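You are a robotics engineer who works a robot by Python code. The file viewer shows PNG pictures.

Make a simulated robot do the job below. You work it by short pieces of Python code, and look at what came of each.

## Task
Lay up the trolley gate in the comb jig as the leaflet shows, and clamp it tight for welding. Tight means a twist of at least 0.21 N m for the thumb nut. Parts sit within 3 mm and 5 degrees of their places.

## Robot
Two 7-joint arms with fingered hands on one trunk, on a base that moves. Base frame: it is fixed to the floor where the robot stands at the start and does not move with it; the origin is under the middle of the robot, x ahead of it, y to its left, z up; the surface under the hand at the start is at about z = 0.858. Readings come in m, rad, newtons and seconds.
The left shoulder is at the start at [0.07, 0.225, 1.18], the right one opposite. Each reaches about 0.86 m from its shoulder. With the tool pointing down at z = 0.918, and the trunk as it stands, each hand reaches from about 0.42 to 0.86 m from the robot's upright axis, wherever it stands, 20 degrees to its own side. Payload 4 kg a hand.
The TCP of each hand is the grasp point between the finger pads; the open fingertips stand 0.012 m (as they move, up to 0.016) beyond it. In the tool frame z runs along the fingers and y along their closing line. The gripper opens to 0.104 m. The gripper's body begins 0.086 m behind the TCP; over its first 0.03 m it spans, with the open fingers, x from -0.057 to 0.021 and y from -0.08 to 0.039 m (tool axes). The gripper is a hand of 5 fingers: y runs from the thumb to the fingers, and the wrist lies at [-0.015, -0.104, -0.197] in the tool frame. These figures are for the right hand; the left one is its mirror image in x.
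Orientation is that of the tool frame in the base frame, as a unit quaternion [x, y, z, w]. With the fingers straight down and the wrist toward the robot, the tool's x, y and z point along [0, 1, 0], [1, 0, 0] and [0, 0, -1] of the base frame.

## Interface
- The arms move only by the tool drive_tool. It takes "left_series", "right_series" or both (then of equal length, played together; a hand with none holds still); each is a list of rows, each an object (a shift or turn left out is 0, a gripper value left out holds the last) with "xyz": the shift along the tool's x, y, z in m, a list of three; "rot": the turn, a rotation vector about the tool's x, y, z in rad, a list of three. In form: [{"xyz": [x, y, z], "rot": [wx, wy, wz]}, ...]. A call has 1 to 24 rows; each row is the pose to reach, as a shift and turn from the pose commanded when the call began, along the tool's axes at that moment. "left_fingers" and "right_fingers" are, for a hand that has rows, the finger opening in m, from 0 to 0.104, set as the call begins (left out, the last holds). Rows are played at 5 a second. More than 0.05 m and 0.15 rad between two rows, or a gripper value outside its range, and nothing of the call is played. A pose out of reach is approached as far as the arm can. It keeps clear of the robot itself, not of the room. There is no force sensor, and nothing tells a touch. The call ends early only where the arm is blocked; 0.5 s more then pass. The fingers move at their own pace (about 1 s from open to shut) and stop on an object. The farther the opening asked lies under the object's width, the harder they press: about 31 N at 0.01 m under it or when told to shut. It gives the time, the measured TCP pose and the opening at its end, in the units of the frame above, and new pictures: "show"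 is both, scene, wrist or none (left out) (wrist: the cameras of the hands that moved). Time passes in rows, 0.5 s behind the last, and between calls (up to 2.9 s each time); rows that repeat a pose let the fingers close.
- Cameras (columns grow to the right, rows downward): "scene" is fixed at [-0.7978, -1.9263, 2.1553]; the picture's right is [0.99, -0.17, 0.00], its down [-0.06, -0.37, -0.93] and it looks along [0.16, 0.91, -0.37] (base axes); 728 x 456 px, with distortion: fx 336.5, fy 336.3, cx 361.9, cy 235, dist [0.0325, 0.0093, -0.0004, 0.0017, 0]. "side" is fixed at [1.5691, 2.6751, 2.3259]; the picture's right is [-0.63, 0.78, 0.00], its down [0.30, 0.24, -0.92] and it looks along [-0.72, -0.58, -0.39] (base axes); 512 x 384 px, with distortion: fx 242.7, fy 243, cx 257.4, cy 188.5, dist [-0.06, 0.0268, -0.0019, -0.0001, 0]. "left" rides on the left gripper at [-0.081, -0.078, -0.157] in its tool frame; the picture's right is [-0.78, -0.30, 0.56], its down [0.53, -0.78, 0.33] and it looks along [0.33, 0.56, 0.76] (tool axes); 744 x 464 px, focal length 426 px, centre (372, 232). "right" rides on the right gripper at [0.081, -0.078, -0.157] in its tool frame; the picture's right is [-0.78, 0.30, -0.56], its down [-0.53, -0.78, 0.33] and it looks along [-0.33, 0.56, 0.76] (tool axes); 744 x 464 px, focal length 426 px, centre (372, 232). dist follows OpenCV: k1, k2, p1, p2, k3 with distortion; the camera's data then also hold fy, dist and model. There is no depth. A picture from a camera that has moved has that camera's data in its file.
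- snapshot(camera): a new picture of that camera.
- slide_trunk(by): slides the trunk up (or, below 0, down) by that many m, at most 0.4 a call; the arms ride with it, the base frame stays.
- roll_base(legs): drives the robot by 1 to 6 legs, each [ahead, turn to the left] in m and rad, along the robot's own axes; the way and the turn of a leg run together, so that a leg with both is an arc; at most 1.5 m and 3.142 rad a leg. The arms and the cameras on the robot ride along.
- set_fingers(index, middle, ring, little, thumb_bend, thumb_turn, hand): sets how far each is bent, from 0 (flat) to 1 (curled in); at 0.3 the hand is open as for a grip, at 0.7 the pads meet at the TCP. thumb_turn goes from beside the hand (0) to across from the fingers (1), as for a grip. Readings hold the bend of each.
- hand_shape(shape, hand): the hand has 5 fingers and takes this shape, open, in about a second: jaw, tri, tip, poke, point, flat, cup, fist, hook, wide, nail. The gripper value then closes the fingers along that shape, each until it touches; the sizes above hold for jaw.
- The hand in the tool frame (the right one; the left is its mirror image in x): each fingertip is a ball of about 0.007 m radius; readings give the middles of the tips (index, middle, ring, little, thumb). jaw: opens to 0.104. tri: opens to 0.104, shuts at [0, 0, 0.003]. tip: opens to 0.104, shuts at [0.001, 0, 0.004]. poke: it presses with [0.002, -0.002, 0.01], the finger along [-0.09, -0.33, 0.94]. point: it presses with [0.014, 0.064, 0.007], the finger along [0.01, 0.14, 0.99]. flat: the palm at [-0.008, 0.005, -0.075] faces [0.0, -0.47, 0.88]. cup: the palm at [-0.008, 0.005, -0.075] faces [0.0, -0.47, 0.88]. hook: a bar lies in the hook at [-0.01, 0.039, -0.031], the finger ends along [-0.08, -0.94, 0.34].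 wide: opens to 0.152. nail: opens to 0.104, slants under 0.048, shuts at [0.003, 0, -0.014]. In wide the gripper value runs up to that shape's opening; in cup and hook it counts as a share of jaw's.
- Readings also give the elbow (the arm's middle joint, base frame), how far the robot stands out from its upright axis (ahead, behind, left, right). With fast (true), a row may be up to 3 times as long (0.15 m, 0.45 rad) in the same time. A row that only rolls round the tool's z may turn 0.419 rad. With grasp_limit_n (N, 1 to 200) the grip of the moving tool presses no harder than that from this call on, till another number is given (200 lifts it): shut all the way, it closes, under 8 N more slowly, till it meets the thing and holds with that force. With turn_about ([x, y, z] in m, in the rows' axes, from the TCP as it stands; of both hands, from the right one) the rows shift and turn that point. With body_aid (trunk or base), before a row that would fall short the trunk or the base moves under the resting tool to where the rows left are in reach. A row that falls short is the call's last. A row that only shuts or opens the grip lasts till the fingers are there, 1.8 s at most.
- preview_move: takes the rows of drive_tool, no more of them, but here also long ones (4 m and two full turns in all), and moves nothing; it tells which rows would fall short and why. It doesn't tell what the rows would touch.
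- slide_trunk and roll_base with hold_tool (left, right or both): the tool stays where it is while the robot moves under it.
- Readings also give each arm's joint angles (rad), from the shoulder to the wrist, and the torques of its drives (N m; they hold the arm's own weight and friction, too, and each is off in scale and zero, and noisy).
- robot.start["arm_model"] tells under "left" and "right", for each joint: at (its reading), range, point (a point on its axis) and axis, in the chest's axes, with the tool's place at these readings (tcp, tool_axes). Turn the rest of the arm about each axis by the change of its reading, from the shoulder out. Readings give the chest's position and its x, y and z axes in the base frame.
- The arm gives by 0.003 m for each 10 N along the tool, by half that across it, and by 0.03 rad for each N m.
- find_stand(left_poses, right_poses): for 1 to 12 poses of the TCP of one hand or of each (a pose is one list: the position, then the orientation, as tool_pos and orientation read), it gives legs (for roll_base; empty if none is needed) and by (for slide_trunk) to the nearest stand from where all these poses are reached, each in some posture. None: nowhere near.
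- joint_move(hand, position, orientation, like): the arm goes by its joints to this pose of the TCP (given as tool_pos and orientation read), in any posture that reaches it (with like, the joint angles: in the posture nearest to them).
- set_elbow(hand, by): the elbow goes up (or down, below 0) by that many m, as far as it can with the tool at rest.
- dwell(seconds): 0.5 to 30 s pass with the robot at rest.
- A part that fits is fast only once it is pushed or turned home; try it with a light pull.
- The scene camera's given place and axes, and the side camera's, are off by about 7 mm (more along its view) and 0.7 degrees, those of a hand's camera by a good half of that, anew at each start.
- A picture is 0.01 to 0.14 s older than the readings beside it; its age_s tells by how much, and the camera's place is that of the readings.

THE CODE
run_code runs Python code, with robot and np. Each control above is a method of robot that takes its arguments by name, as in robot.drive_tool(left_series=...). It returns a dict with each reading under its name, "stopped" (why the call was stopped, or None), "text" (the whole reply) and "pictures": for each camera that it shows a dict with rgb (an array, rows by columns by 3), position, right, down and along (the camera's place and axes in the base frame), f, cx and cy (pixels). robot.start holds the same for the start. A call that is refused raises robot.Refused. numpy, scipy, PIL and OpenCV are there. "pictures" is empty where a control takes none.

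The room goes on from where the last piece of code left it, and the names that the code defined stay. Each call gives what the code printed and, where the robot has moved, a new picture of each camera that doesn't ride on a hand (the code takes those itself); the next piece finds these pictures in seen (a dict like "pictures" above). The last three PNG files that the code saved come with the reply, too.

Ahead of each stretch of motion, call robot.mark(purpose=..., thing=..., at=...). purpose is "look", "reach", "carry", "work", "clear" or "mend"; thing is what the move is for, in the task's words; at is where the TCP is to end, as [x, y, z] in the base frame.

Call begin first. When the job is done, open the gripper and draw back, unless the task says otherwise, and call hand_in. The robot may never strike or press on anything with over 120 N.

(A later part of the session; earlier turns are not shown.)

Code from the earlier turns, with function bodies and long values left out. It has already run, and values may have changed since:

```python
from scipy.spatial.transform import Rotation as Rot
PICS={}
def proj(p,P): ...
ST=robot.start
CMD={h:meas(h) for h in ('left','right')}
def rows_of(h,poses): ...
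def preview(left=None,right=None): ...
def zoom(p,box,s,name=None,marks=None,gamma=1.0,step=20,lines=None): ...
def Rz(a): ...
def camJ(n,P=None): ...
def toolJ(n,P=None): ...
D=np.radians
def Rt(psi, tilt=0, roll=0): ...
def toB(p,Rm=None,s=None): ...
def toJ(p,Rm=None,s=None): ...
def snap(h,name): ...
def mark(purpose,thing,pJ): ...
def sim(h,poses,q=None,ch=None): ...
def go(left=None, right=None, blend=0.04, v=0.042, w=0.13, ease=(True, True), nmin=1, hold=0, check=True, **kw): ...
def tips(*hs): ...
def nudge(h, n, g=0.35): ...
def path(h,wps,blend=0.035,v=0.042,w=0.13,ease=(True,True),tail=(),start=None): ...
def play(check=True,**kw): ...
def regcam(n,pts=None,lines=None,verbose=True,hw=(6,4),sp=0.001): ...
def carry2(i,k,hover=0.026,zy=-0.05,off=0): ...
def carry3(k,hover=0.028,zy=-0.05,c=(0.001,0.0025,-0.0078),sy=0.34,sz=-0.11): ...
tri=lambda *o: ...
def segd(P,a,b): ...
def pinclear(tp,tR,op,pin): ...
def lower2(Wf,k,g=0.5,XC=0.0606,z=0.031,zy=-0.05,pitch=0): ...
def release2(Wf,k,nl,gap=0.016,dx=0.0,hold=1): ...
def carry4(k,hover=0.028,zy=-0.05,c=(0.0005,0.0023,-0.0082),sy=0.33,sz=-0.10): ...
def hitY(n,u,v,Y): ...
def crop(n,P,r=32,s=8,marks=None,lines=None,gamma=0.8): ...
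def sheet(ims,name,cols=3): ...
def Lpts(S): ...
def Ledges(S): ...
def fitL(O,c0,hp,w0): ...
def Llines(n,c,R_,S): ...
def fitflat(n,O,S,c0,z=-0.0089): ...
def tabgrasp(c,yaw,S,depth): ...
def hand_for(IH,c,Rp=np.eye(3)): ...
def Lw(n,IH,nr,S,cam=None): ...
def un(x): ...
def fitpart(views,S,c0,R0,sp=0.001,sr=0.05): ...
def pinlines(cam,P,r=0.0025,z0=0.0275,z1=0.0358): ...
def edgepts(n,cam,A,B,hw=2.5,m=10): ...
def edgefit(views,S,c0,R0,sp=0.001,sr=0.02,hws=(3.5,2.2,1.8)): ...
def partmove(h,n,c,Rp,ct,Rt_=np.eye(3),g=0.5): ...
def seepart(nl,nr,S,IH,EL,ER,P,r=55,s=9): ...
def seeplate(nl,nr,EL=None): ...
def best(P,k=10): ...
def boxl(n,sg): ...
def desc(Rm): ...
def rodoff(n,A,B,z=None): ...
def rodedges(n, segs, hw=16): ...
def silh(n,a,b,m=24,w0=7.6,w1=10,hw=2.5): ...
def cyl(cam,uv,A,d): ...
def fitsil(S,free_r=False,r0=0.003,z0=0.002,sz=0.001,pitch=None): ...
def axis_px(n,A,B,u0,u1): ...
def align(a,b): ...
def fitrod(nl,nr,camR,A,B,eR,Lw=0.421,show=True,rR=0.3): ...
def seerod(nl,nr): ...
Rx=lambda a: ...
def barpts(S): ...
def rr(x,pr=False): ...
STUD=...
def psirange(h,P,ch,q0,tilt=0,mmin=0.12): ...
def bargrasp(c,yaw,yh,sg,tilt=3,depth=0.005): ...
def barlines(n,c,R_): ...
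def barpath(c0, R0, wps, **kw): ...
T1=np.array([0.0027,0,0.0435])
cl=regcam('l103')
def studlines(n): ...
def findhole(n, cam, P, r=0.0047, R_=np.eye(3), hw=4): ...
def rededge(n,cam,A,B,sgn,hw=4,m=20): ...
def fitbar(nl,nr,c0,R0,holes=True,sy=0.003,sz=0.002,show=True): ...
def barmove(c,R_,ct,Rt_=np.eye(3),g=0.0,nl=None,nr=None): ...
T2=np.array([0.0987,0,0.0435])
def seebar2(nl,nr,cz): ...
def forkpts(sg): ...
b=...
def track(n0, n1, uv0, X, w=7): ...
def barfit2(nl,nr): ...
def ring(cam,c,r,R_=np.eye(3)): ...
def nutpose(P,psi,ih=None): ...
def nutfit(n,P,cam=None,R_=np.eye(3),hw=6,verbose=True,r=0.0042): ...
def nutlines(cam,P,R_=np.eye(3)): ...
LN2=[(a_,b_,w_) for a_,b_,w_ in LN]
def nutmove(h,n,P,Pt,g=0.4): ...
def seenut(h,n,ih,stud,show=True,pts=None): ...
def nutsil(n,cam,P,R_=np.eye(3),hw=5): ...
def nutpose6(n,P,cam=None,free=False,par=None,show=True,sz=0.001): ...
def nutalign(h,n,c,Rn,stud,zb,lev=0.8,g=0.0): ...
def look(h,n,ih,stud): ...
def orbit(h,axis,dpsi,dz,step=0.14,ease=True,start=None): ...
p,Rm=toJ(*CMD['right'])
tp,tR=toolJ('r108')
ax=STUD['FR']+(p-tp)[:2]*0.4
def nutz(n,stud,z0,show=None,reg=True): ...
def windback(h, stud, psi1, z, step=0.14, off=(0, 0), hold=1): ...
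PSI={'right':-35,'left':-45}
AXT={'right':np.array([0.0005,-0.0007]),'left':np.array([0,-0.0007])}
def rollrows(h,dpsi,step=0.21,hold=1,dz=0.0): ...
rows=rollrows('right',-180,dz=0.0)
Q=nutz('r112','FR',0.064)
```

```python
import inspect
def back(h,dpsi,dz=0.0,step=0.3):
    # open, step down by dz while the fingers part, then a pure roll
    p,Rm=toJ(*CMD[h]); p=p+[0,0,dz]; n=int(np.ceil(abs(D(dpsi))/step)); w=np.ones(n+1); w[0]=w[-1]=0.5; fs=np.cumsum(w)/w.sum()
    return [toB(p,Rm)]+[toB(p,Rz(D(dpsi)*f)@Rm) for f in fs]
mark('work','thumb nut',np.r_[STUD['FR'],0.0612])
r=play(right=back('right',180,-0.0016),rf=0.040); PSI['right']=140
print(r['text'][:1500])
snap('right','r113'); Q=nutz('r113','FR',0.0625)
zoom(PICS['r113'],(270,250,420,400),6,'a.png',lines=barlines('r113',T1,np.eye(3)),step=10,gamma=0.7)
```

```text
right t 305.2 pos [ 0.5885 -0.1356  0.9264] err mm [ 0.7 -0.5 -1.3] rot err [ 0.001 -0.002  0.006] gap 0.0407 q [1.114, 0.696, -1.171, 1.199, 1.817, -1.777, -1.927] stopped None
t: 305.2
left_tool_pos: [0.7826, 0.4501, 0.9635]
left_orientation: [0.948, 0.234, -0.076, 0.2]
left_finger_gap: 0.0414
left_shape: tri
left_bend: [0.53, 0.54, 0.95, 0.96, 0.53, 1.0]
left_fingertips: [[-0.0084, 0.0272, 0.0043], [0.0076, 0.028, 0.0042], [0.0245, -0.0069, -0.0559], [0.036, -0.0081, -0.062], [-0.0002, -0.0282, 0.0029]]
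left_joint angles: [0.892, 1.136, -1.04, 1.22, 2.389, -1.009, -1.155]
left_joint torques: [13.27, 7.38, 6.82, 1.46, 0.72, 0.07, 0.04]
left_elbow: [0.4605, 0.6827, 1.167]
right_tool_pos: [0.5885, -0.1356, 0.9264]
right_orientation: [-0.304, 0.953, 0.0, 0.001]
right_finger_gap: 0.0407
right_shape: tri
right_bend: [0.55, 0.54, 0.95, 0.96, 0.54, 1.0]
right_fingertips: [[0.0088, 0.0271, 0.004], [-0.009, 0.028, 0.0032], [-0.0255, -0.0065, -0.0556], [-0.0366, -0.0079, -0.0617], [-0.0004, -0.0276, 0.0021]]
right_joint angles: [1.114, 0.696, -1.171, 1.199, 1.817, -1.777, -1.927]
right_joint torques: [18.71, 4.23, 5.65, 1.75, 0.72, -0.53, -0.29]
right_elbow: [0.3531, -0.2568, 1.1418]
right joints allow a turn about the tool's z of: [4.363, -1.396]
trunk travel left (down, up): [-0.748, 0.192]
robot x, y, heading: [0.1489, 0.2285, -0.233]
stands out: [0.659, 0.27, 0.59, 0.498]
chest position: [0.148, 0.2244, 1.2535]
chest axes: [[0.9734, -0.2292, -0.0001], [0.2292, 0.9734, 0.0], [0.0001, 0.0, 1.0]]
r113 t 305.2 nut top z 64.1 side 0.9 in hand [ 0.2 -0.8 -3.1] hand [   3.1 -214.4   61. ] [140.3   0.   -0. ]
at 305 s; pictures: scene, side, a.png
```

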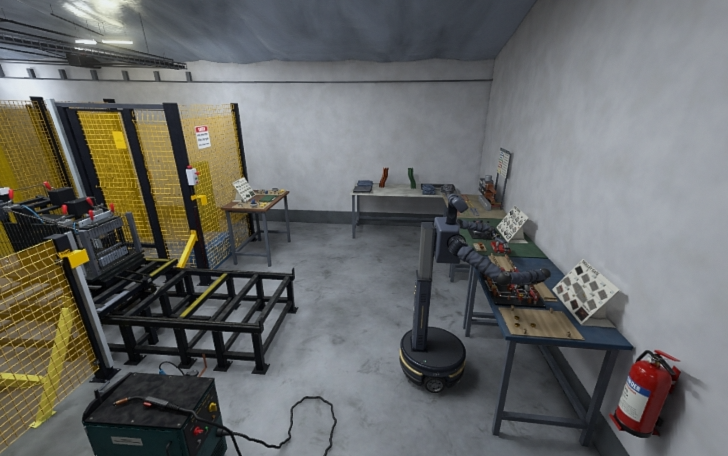

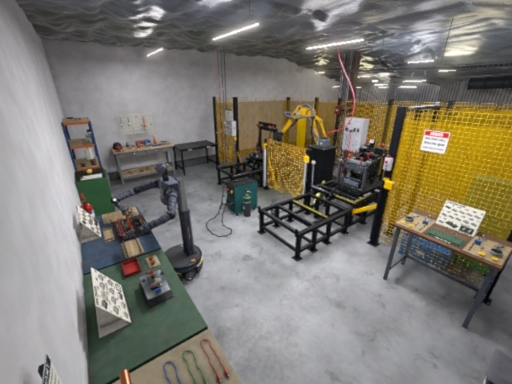

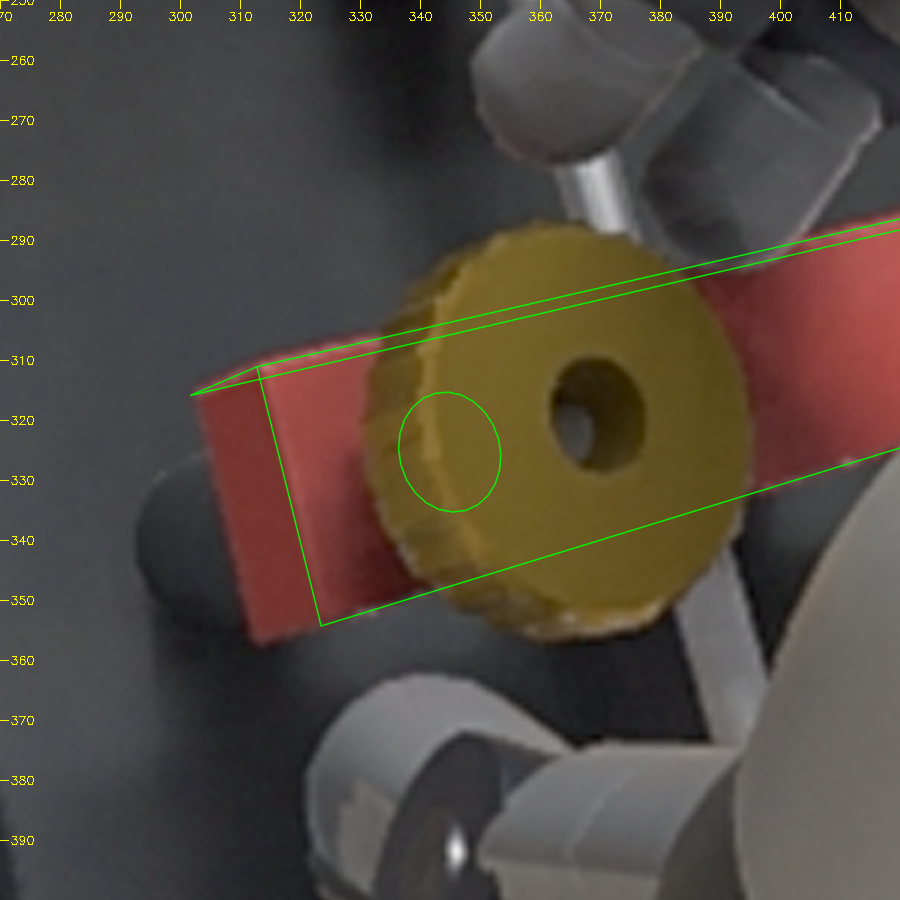

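```python
for d in (-200,-220,-240,-250):
    print(d,preview(right=rollrows('right',d,step=0.28))[:300])
for d in (40,60,75):
    print(d,preview(right=rollrows('right',d,step=0.28))[:300])
am=robot.start['arm_model']['right']; print([j['range'] for j in am['joints']] if 'joints' in am else am)
```

```text
-200 right hand would fall short: row 14, 15 (row 14: joint 6, 7 at its end (1 is at the shoulder); short by 0.0 m and 1.518 rad; another posture of the arm reaches the last pose; with body_aid the robot looks for a place from which the rows are in reach)
right fingertips at the last pose, as now bent (b
-220 right hand would fall short: row 13, 14, 15, 16 (row 13: joint 6, 7 at its end (1 is at the shoulder); short by 0.001 m and 1.71 rad; another posture of the arm reaches the last pose; with body_aid the robot looks for a place from which the rows are in reach)
right fingertips at the last pose, as no
-240 right hand would fall short: row 13, 14, 15, 16, 17 (row 13: joint 7 at its end (1 is at the shoulder); short by 0.001 m and 1.658 rad; another posture of the arm reaches the last pose; with body_aid the robot looks for a place from which the rows are in reach)
right fingertips at the last pose, as 
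-250 right hand would fall short: row 14, 15, 16, 17, 18 (row 14: joint 7 at its end (1 is at the shoulder); short by 0.001 m and 1.484 rad; another posture of the arm reaches the last pose; with body_aid the robot looks for a place from which the rows are in reach)
right fingertips at the last pose, as 
40 every row is in reach
right fingertips at the last pose, as now bent (base frame): [[0.56, -0.136, 0.924], [0.564, -0.119, 0.924], [0.602, -0.112, 0.983], [0.605, -0.102, 0.99], [0.615, -0.142, 0.925]]
60 every row is in reach
right fingertips at the last pose, as now bent (base frame): [[0.562, -0.146, 0.924], [0.56, -0.128, 0.924], [0.593, -0.109, 0.983], [0.593, -0.098, 0.99], [0.616, -0.132, 0.925]]
75 every row is in reach
right fingertips at the last pose, as now bent (base frame): [[0.566, -0.152, 0.924], [0.559, -0.136, 0.924], [0.586, -0.109, 0.983], [0.584, -0.098, 0.99], [0.615, -0.125, 0.925]]
{'at': [1.46765, 0.41521, -0.62012, 1.55264, 0.79988, -2.0101, 0.61785], 'range': [[-1.15192, 2.96706], [-0.40143, 2.56563], [-2.56563, 2.56563], [0.03491, 2.51327], [-2.86234, 2.86234], [-2.00713, 2.00713], [-3.00197, 3.00197]], 'point': [[0.0698, -0.1551, 0.0001], [0.0698, -0.2251, 0.0001], [0.1599, -0.265, -0.0092], [0.3765, -0.3476, -0.0152], [0.4276, -0.3038, 0.0603], [0.4978, -0.1933, 0.2255], [0.5309, -0.1933, 0.1816]], 'axis': [[0.0, -1.0, -0.0001], [-0.1027, 0.0001, -0.9947], [0.9102, -0.4034, -0.094], [-0.2669, -0.7447, 0.6117], [0.3331, 0.5243, 0.7837], [0.4626, -0.8151, 0.3486], [0.6019, 0.0001, -0.7986]], 'slides': [False, False, False, False, False, False, False], 'tcp': [0.6023, -0.1783, 0.0283], 'tool_axes': [[0.0, 1.0, 0.0], [1.0, 0.0, 0.0001], [0.0001, 0.0, -1.0]]}
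at 305 s; pictures: scene, side
```

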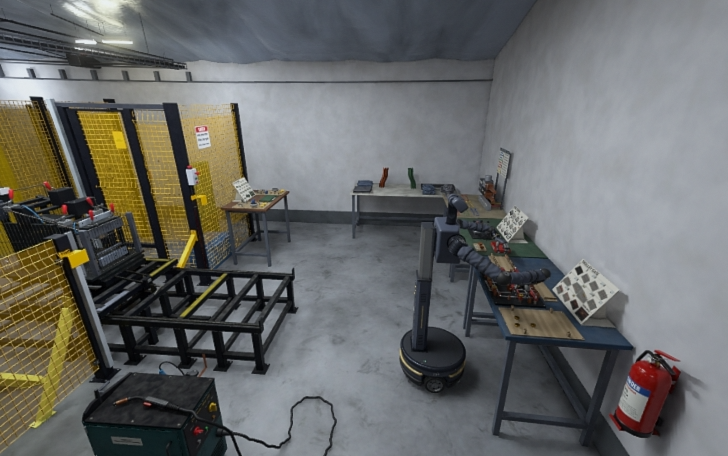

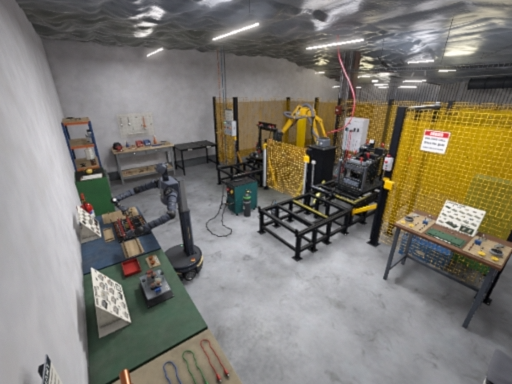

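```python
mark('work','thumb nut',np.r_[STUD['FR'],0.0612])
rows=rollrows('right',-180,step=0.25)
print(preview(right=rows)[:200])
r=play(right=rows,rf=0.0,grasp_limit_n=15); PSI['right']=-40
snap('right','r114'); Q=nutz('r114','FR',0.0625); tips('right')
zoom(PICS['r114'],(270,250,420,400),6,'a.png',lines=barlines('r114',T1,np.eye(3)),step=10,gamma=0.7)
```

```text
every row is in reach
right fingertips at the last pose, as now bent (base frame): [[0.611, -0.152, 0.924], [0.597, -0.163, 0.924], [0.564, -0.143, 0.983], [0.554, -0.149, 0.99], [0.572, -0.112, 0.925
right t 309.2 pos [ 0.5896 -0.1349  0.9265] err mm [ 1.8  0.2 -1.2] rot err [-0.001 -0.004  0.004] gap 0.0215 q [0.792, 0.791, -1.044, 2.012, 0.412, -1.803, 1.639] stopped None
r114 t 309.2 nut top z 60.8 side 1.1 in hand [ 0.1 -0.8 -1.8] hand [   4.4 -215.7   59. ] [-39.8   0.2   0.2]
right 0.0215 [[8.1, 17.3, 4.4], [-9.0, 17.5, 4.4], [-0.2, -19.6, 3.1]] [0.62, 0.63, 1.0, 1.0, 0.61, 1.0]
at 309 s; pictures: scene, side, a.png
```

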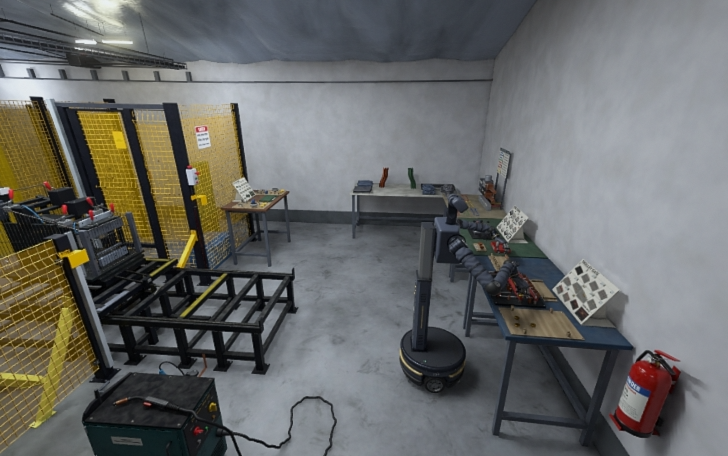

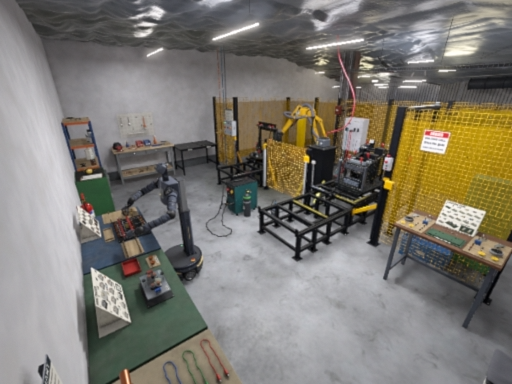

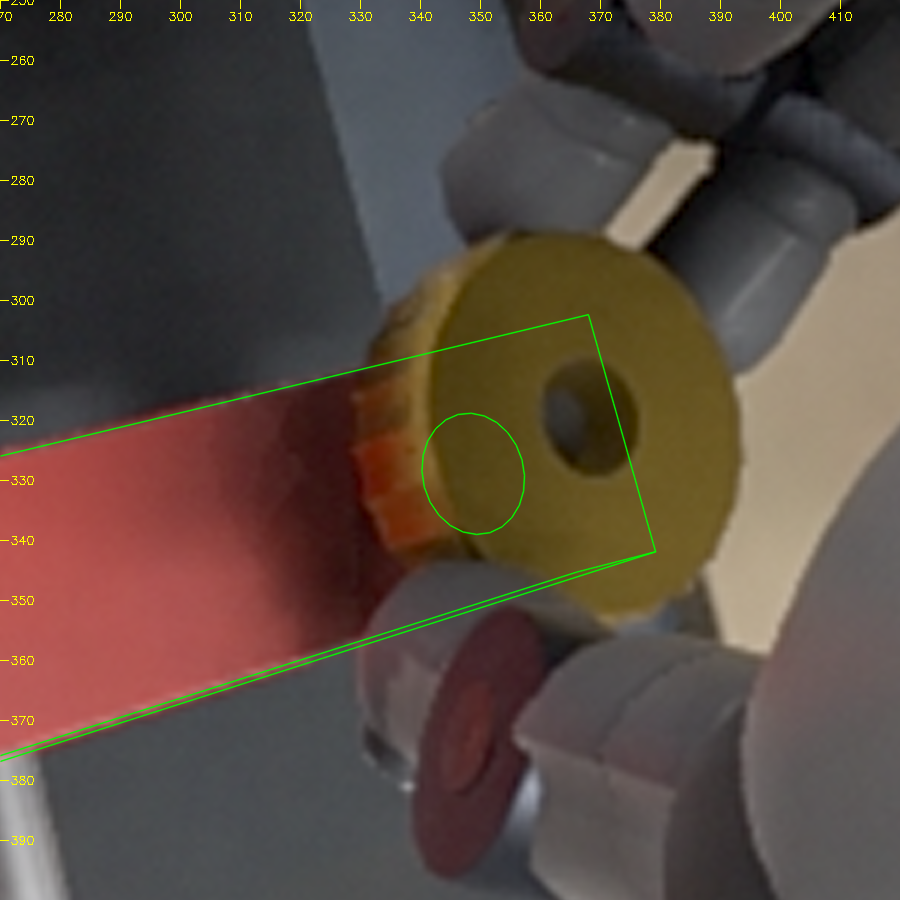

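```python
N2=np.array([0.0034,-0.4651,0.0061]); N3=np.array([-0.0706,-0.3972,0.0061]); N4=np.array([-0.0921,-0.4771,0.0061])
g,RG=nutpose(N2,45); print(g)
p,Rm=toJ(*CMD['right'])
wps=[(p+[0,0,0.040],Rm),(np.r_[g[:2]+[0,0.04],0.085],Rt(40)),(g+[0,0,0.024],RG)]
rows=[CMD['right']]+path('right',wps,blend=0.03,v=0.04,w=0.14)
print(len(rows)); print(sim('right',rows)[0])
for q in rows: print((toJ(*q)[0]*1000).round(0),desc(toJ(*q)[1]))
mark('reach','thumb nut',g)
r=play(right=rows,rf=0.042); PSI['right']=45
snap('right','r115'); P=nutfit('r115',N2); tp,tR=toolJ('r115'); print(tp,desc(tR))
cam=camJ('r115'); zoom(PICS['r115'],(220,200,470,440),4,'a.png',lines=nutlines(cam,P),step=20,gamma=0.8)
```

```text
[ 0.0041 -0.4644  0.0046]
15
[0.21 0.19 0.28 0.41 0.41 0.43 0.47 0.53 0.6  0.69 0.79 0.9  0.89 0.82 0.81]
[   3. -215.   61.] [-40.  -0.   0.]
[   3. -215.   82.] [-40.  -0.   0.]
[   3. -231.  100.] [-33.9  -0.    0. ]
[   3. -251.   98.] [-26.2  -0.    0. ]
[   3. -271.   97.] [-18.5  -0.    0. ]
[   3. -291.   95.] [-10.9  -0.    0. ]
[   3. -311.   94.] [-3.2 -0.   0. ]
[   3. -332.   92.] [ 4.5 -0.   0. ]
[   4. -352.   91.] [12.2 -0.   0. ]
[   4. -372.   89.] [19.9 -0.   0. ]
[   4. -392.   88.] [27.5 -0.   0. ]
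[   4. -412.   86.] [35.2 -0.   0. ]
[   4. -438.   66.] [41.6 -0.   0. ]
[   4. -456.   41.] [43.9  0.   0. ]
[   4. -464.   29.] [45.  0.  0.]
right t 313.5 pos [ 0.5243 -0.3746  0.8948] err mm [-0.5  1.6 -0.3] rot err [-0.002  0.004 -0.001] gap 0.0418 q [0.653, 1.297, -0.894, 1.288, 2.004, -0.92, -1.096] stopped None
r115 nut top [   3.1 -465.3    6.1] r 4.29 n 24 cost 7.7
[ 0.004  -0.4627  0.0289] [45.  -0.2 -0.1]
at 313 s; pictures: scene, side, a.png
```

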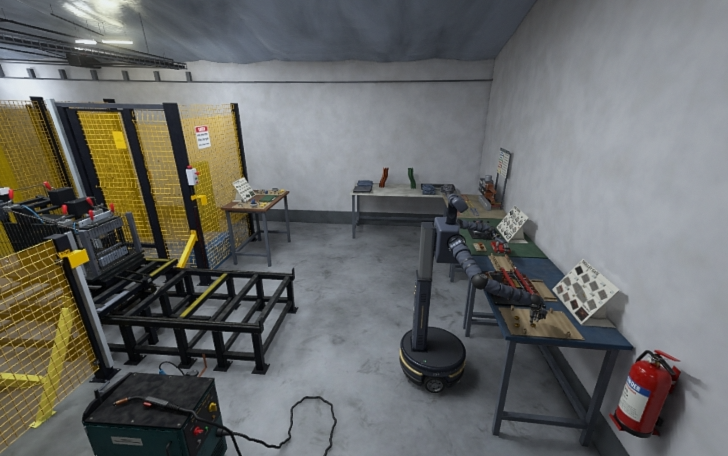

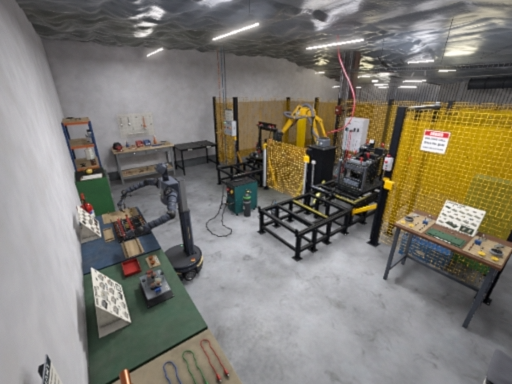

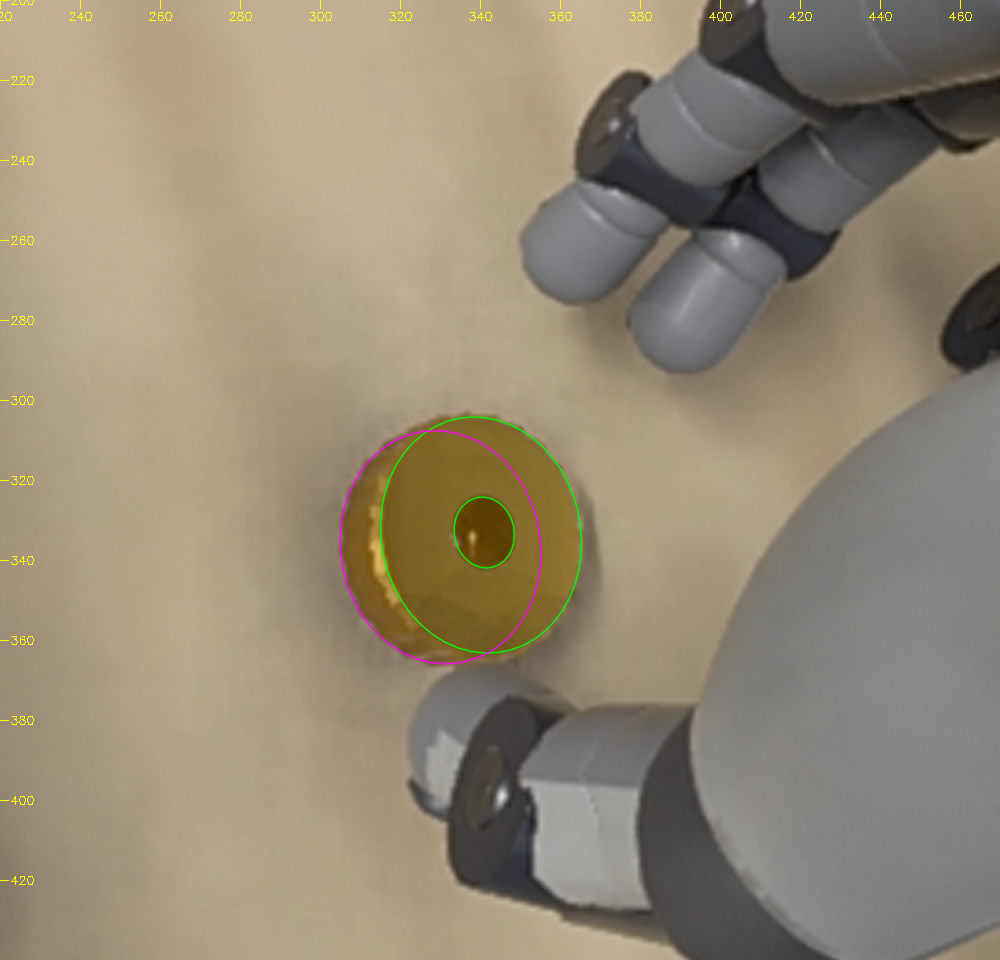

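```python
N2=P; g,RG=nutpose(N2,45)
p,Rm=toJ(*CMD['right']); gc=g+(p-tp)*[0.5,0.5,0]
mark('reach','thumb nut',g)
r=go(right=[(gc,RG)],v=0.012,nmin=3)
r=play(right=[CMD['right']],rf=0.0,grasp_limit_n=15)
snap('right','r116'); tp,tR=toolJ('r116'); P=nutfit('r116',N2); print('in hand',(tR.T@(P-tp)*1000).round(1)); tips('right')
cam=camJ('r116'); zoom(PICS['r116'],(270,250,420,400),6,'a.png',lines=nutlines(cam,P),step=10,gamma=0.8)
```

```text
right t 314.6 pos [ 0.5257 -0.3773  0.8728] err mm [ 1.4 -0.2  1.7] rot err [-0.001  0.003 -0.001] gap 0.0418 q [0.627, 1.257, -0.89, 1.23, 2.014, -0.904, -1.148] stopped None
right t 315.9 pos [ 0.5256 -0.377   0.873 ] err mm [1.3 0.1 1.9] rot err [-0.002  0.004 -0.001] gap 0.0243 q [0.627, 1.258, -0.89, 1.232, 2.012, -0.904, -1.148] stopped None
r116 nut top [   2.8 -465.2    6.1] r 4.34 n 21 cost 4.7
in hand [ 1.8 -1.6  0.7]
right 0.0243 [[8.7, 17.9, 2.4], [-9.6, 15.6, 4.3], [-1.2, -20.7, 3.0]] [0.62, 0.64, 0.95, 0.96, 0.59, 1.0]
at 316 s; pictures: scene, side, a.png
```

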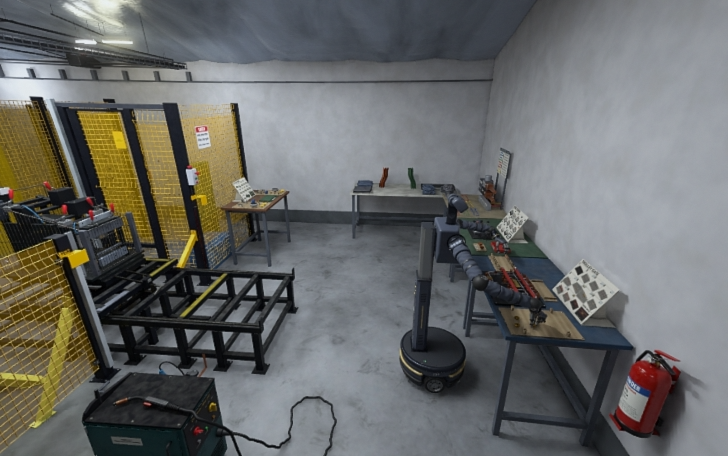

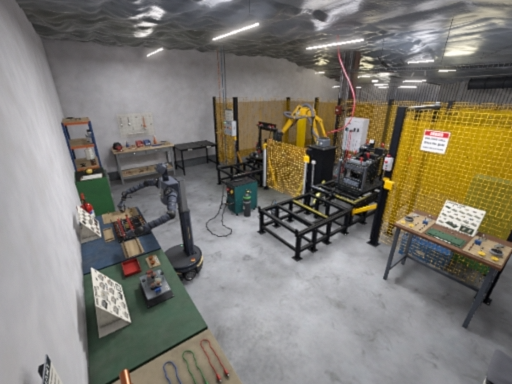

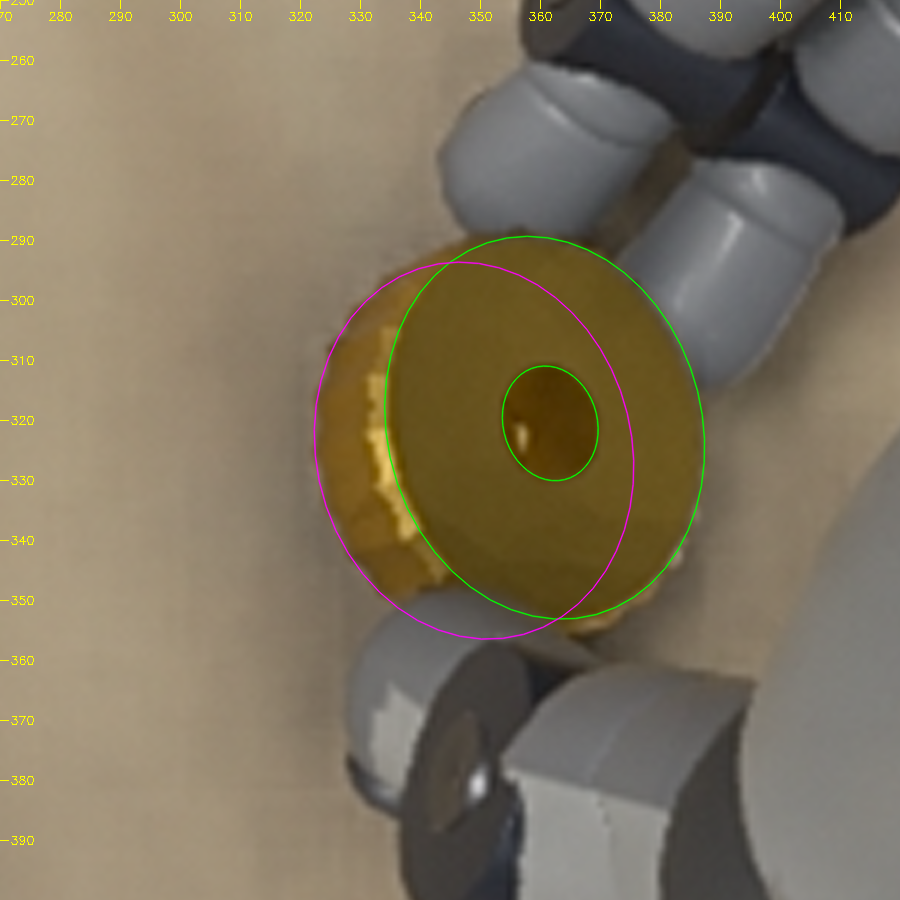

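```python
ih=np.array([0.0015,-0.001,0.0003])
H,RH=nutpose(np.r_[STUD['BL'],0.081],45,ih)
p,Rm=toJ(*CMD['right'])
wps=[(np.r_[p[:2]+[0,0.01],0.105],Rm),(np.r_[H[:2]+[0,-0.04],0.105],RH),(H,RH)]
rows=path('right',wps,blend=0.04,v=0.043,w=0.14)
print(len(rows)); print(sim('right',rows)[0])
for q in rows: print((toJ(*q)[0]*1000).round(0),end=' ')
print(preview(right=rows))
```

```text
20
[0.87 0.9  0.96 0.96 0.88 0.82 0.77 0.74 0.73 0.74 0.76 0.79 0.85 0.86 0.75 0.64 0.52 0.4  0.3  0.25]
[   4. -463.   27.] [   4. -459.   68.] [   7. -438.  101.] [  13. -398.  105.] [  19. -357.  105.] [  25. -317.  105.] [  31. -276.  105.] [  38. -235.  105.] [  44. -195.  105.] [  50. -154.  105.] [  56. -114.  105.] [ 62. -73. 105.] [ 69. -32. 105.] [ 75.   8. 105.] [ 81.  49. 105.] [ 87.  89. 105.] [ 94. 130. 105.] [ 99. 171. 102.] [100. 201.  90.] [100. 215.  81.] every row is in reach
right fingertips at the last pose, as now bent (base frame): [[0.804, 0.273, 0.944], [0.812, 0.256, 0.943], [0.8, 0.231, 1.003], [0.804, 0.221, 1.009], [0.775, 0.245, 0.944]]
at 316 s; pictures: scene, side
```

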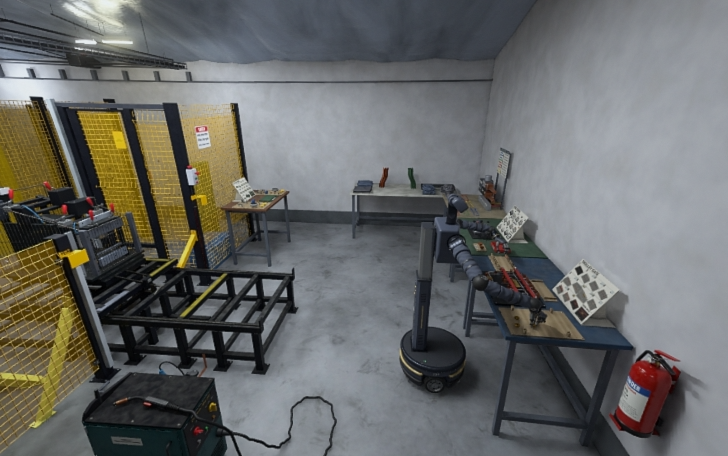

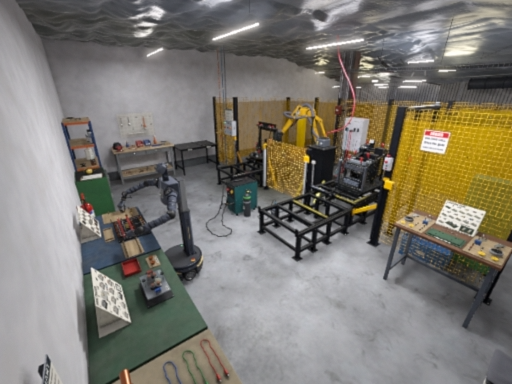

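```python
rows=[toB(p+[0,0,0.008],Rm)]+rows+[]
mark('carry','thumb nut',np.r_[STUD['BL'],0.0646])
r=play(right=rows)
P=seenut('right','r117',ih,'BL'); tips('right')
snap('left','l118')
cam=camJ('l118'); c=proj(cam,np.r_[STUD['BL'],0.065]); print(c)
```

```text
right t 320.6 pos [0.7924 0.2553 0.9449] err mm [-0.8  0.2 -2.9] rot err [-0.002  0.004 -0.001] gap 0.0209 q [1.258, -0.133, -1.391, 0.925, 0.988, -0.942, 0.342] stopped None
r117 corr [0. 0. 0. 0. 0. 0.] lines [] pts []
r117 nut top [ 97.4 214.8  78.4] r 4.22 n 24 cost 2.5
off stud [-1.3 -0.4  5.9] in hand [ 1.7 -1.3  0.3]
right 0.0209 [[9.7, 16.6, 3.3], [-9.8, 15.3, 4.5], [-0.5, -19.8, 2.9]] [0.62, 0.64, 1.0, 1.0, 0.61, 1.0]
[451.9116 131.0344]
at 321 s; pictures: scene, side, a.png
```

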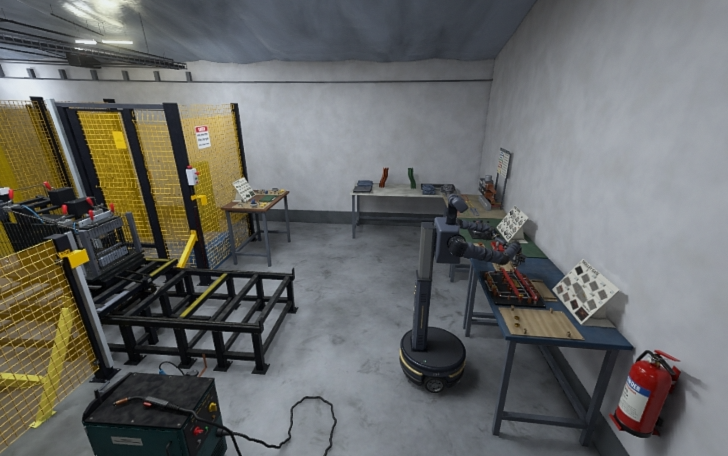

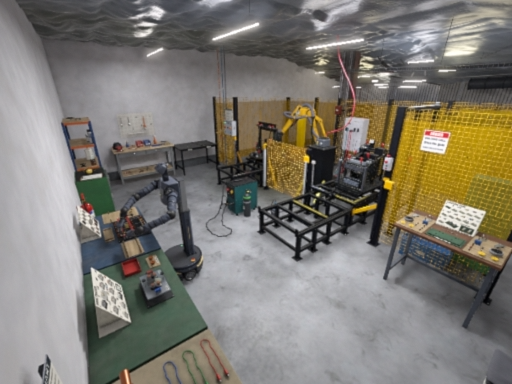

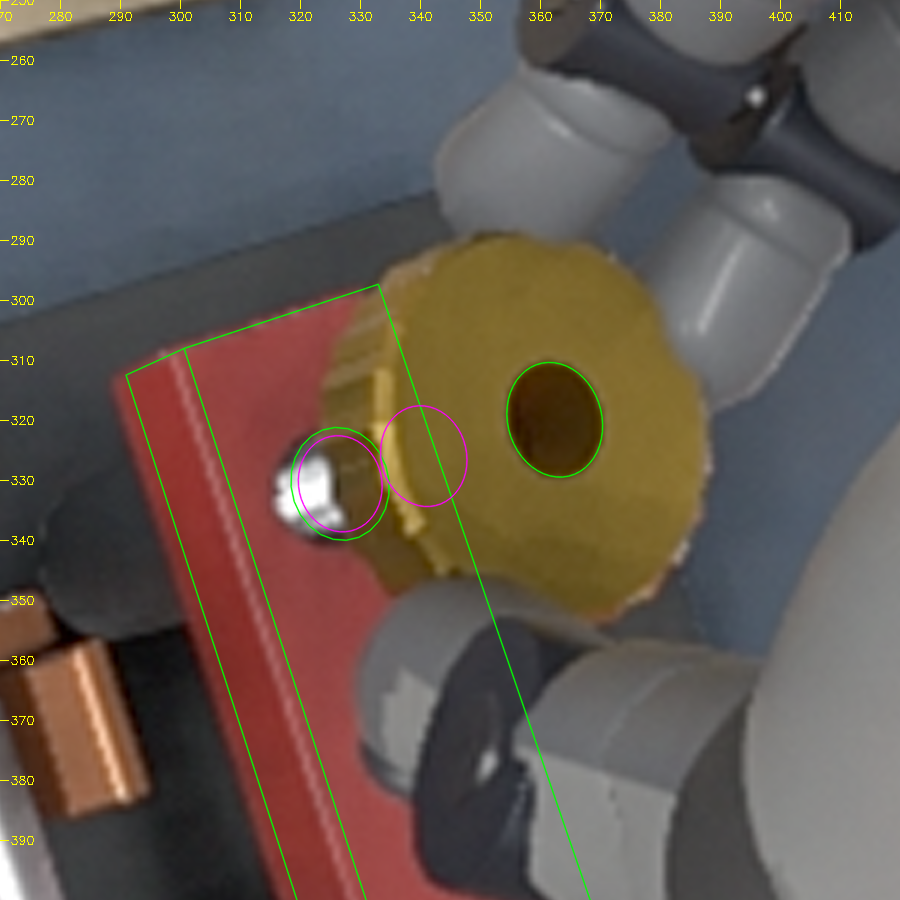

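```python
print(LN2)
cam=camJ('l118')
ims=[zoom(PICS['l118'],(400,80,500,180),9,None,lines=nutlines(cam,P)[:1]+barlines('l118',T2,np.eye(3))+[(ring(cam,np.r_[STUD['BL'],z],0.004),(255,0,255)) for z in (0.0435,0.0575)],step=10,gamma=0.7),
     zoom(PICS['l118'],(400,80,500,180),9,None,step=10,gamma=0.7)]
sheet(ims,'a.png',2)
from PIL import Image
Image.fromarray(PICS['r117']['rgb']).resize((1488,928),Image.LANCZOS).save('b.png')
Image.fromarray(PICS['l118']['rgb']).resize((1488,928),Image.LANCZOS).save('c.png')
```

```text
[(array([-0.1172, -0.165 ,  0.0245]), array([-0.1172,  0.165 ,  0.0245]), 1.0), (array([ 0.1228, -0.165 ,  0.0245]), array([0.1228, 0.165 , 0.0245]), 1.0), (array([ 0.1078, -0.18  ,  0.0245]), array([-0.1022, -0.18  ,  0.0245]), 1.0), (array([0.1078, 0.18  , 0.0245]), array([-0.1022,  0.18  ,  0.0245]), 1.0), (array([-0.11  , -0.135 ,  0.0295]), array([ 0.115 , -0.135 ,  0.0295]), 0.6), (array([-0.11  ,  0.    ,  0.0295]), array([0.115 , 0.    , 0.0295]), 0.6), (array([-0.11  ,  0.135 ,  0.0295]), array([0.115 , 0.135 , 0.0295]), 0.6), (array([ 0.012 , -0.09  ,  0.0295]), array([ 0.115 , -0.09  ,  0.0295]), 0.6), (array([ 0.012 , -0.045 ,  0.0295]), array([ 0.115 , -0.045 ,  0.0295]), 0.6), (array([0.012 , 0.045 , 0.0295]), array([0.115 , 0.045 , 0.0295]), 0.6), (array([0.012 , 0.09  , 0.0295]), array([0.115 , 0.09  , 0.0295]), 0.6), (array([ 0.0668, -0.17  ,  0.0345]), array([0.0668, 0.17  , 0.0345]), 0.7)]
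at 321 s; pictures: a.png, b.png, c.png
```

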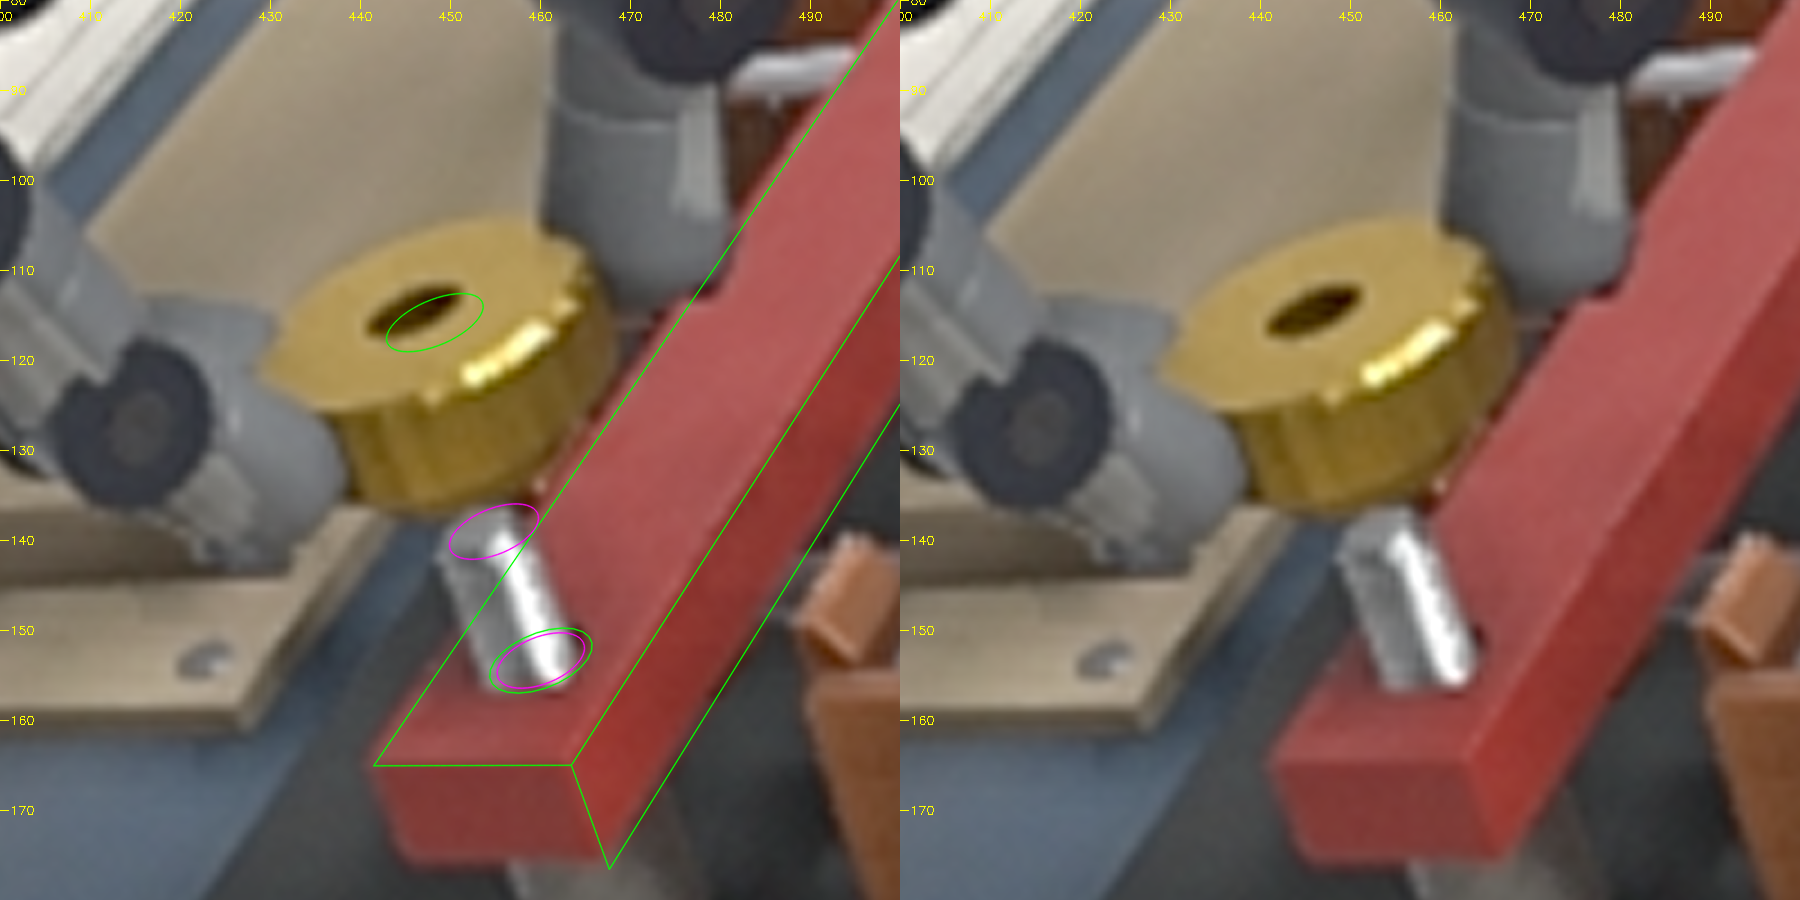

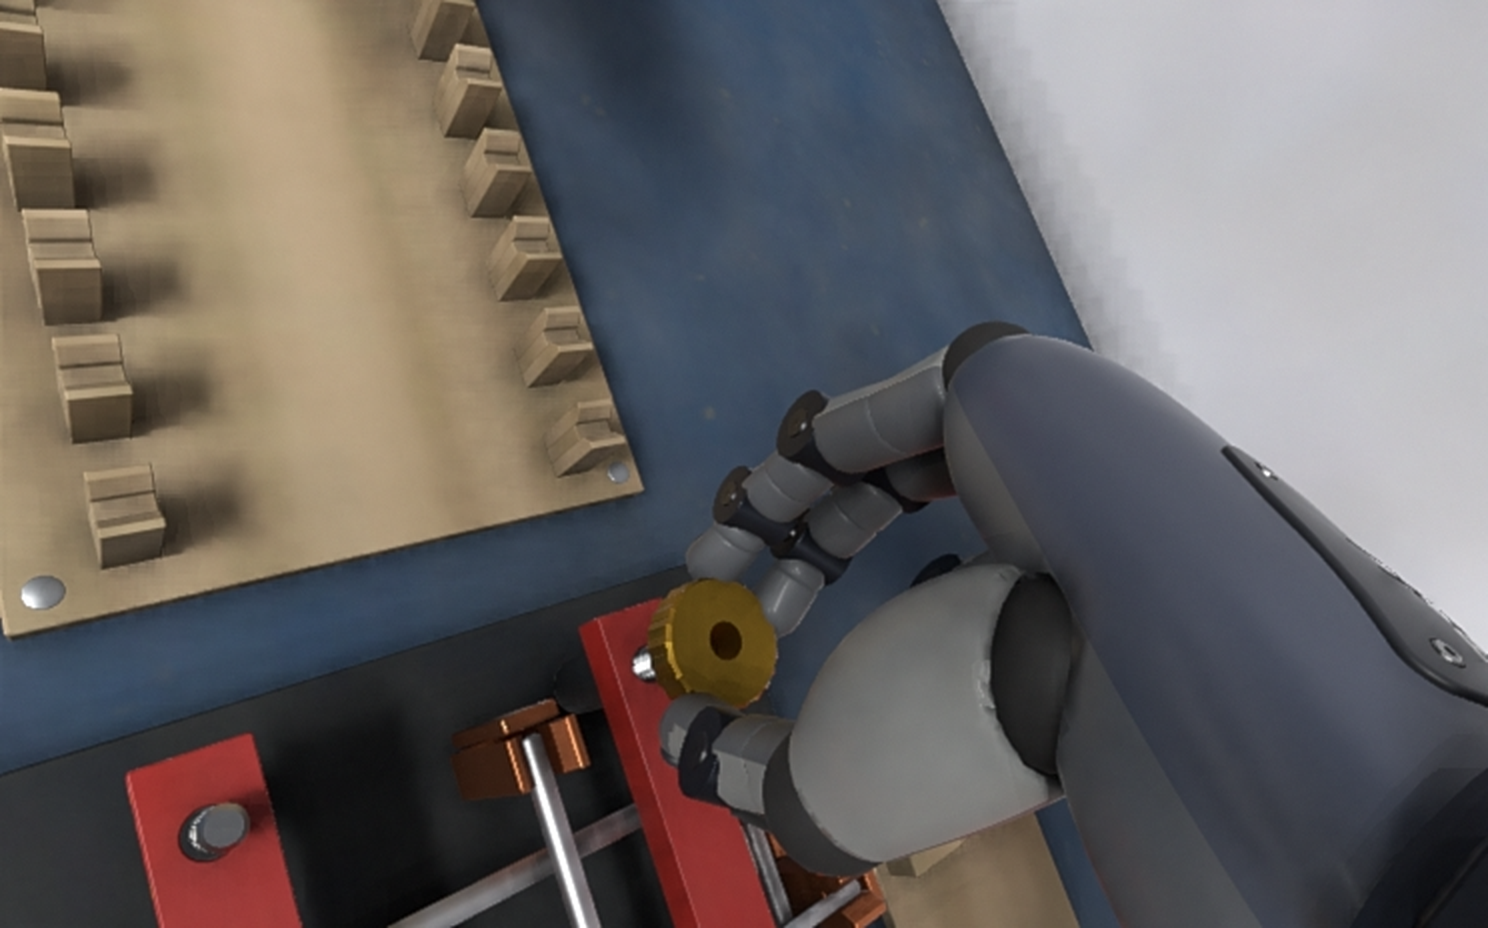

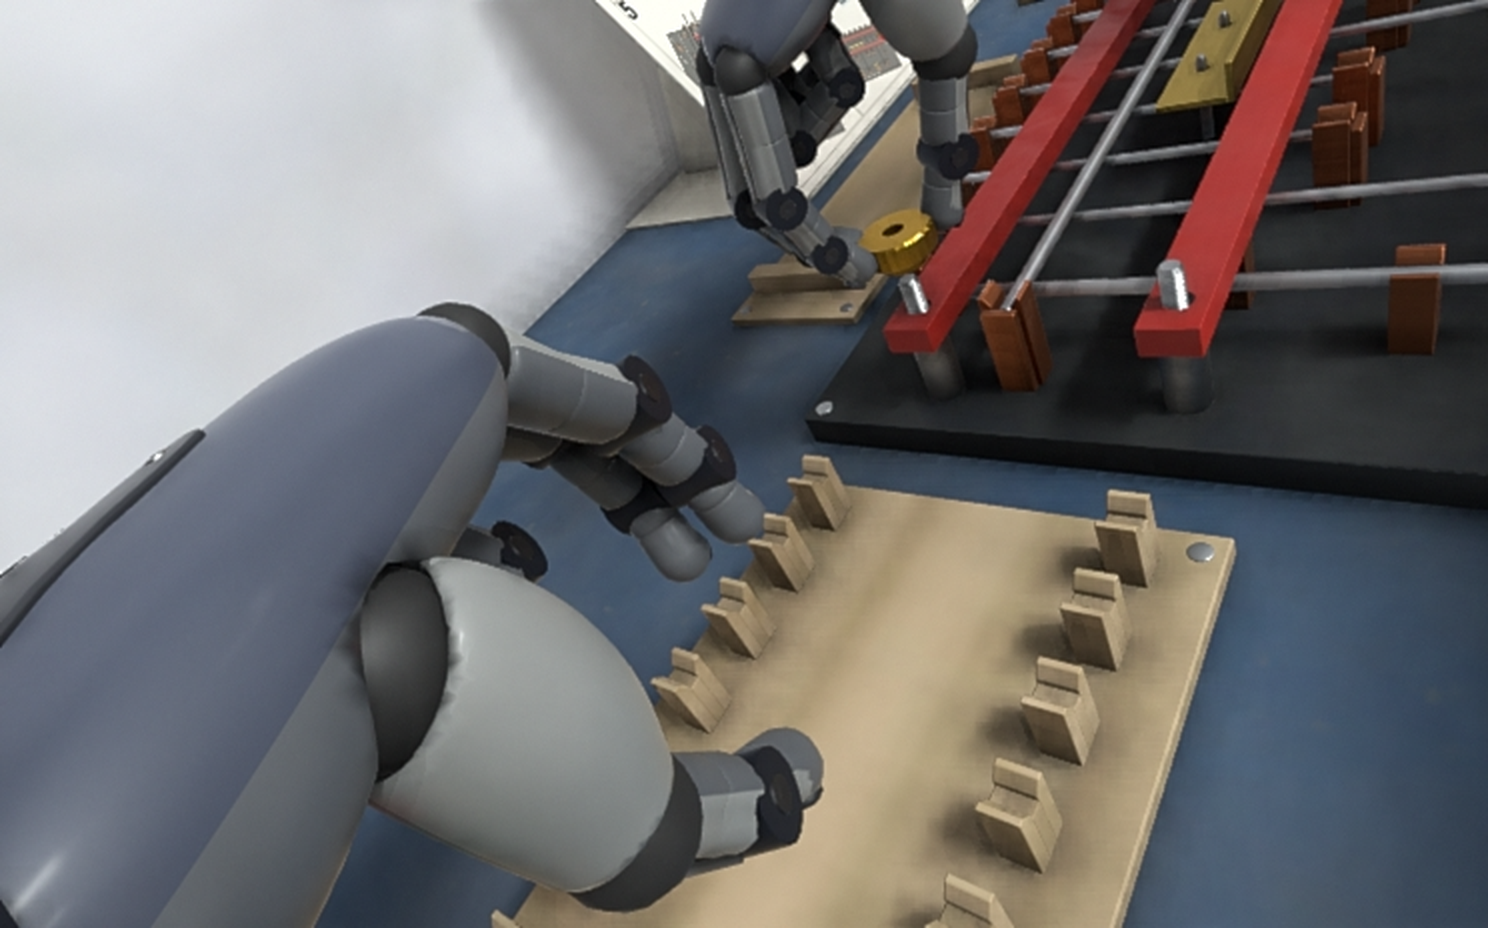

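```python
cam=camJ('r117')
a=zoom(PICS['r117'],(280,290,350,360),12,None,lines=barlines('r117',T2,np.eye(3))+[(ring(cam,np.r_[STUD['BL'],z],0.004),(255,0,255)) for z in (0.0435,)],step=10,gamma=0.6)
b=zoom(PICS['r117'],(60,364,160,464),8,None,lines=barlines('r117',T1,np.eye(3))+[(ring(cam,np.r_[STUD['FL'],z],0.004),(255,0,255)) for z in (0.0435,0.0575)],step=10,gamma=0.7)
sheet([a,b],'a.png',2)
def jac(cam,X): X=np.array(X,float); return np.array([(proj(cam,X+e*0.001)-proj(cam,X)) for e in np.eye(3)]).T
print(jac(cam,np.r_[STUD['BL'],0.0435]).round(2),proj(cam,np.r_[STUD['BL'],0.0435]),proj(cam,np.r_[STUD['FL'],0.0575]))
cl=camJ('l118'); print(jac(cl,P).round(2),proj(cl,P),proj(cl,np.r_[STUD['BL'],0.0575]),proj(cl,np.r_[STUD['BL'],0.0435]))
```

```text
Traceback (most recent call last):
  File "code251", line 3, in <module>
    b=zoom(PICS['r117'],(60,364,160,464),8,None,lines=barlines('r117',T1,np.eye(3))+[(ring(cam,np.r_[STUD['FL'],z],0.004),(255,0,255)) for z in (0.0435,0.0575)],step=10,gamma=0.7)
                                                                                      ~~~~^^^^^^^^^^^^^^^^^^^^^^^^^^^^^^^
  File "code230", line 4, in ring
    def ring(cam,c,r,R_=np.eye(3)): return proj(cam,c+np.c_[r*np.cos(a),r*np.sin(a),0*a]@R_.T)
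                                                      ~~~~~~~~~~~~~~~~~~~~~~~~~~~~~~~~~~^~~~~
ValueError: matmul: Input operand 1 has a mismatch in its core dimension 0, with gufunc signature (n?,k),(k,m?)->(n?,m?) (size 3 is different from 9)
at 321 s; pictures: none, as the robot has not moved
```

```python
def ring(cam,c,r,R_=np.eye(3)):
    t=np.linspace(0,2*np.pi,60); return proj(cam,np.asarray(c)+np.c_[r*np.cos(t),r*np.sin(t),0*t]@R_.T)
a=np.linspace(0,2*np.pi,60)
cam=camJ('r117')
i1=zoom(PICS['r117'],(280,290,350,360),12,None,lines=barlines('r117',T2,np.eye(3))+[(ring(cam,np.r_[STUD['BL'],z],0.004),(255,0,255)) for z in (0.0435,)],step=10,gamma=0.6)
i2=zoom(PICS['r117'],(60,364,160,464),8,None,lines=barlines('r117',T1,np.eye(3))+[(ring(cam,np.r_[STUD['FL'],z],0.004),(255,0,255)) for z in (0.0435,0.0575)],step=10,gamma=0.7)
sheet([i1,i2],'a.png',2)
def jac(cam,X): X=np.array(X,float); return np.array([(proj(cam,X+e*0.001)-proj(cam,X)) for e in np.eye(3)]).T
print(jac(cam,np.r_[STUD['BL'],0.0435]).round(2),proj(cam,np.r_[STUD['BL'],0.0435]),proj(cam,np.r_[STUD['FL'],0.0575]))
cl=camJ('l118'); print(jac(cl,P).round(2),proj(cl,P),proj(cl,np.r_[STUD['BL'],0.0575]),proj(cl,np.r_[STUD['BL'],0.0435]))
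```

```text
[[ 1.62 -0.64  0.95]
 [-0.63 -1.9  -0.31]] [326.6911 330.495 ] [113.4653 414.0323]
[[-1.15 -0.56 -0.41]
 [ 0.1   0.76 -1.13]] [448.2342 115.7791] [454.8075 138.9971] [460.0154 153.3172]
at 321 s; pictures: a.png
```

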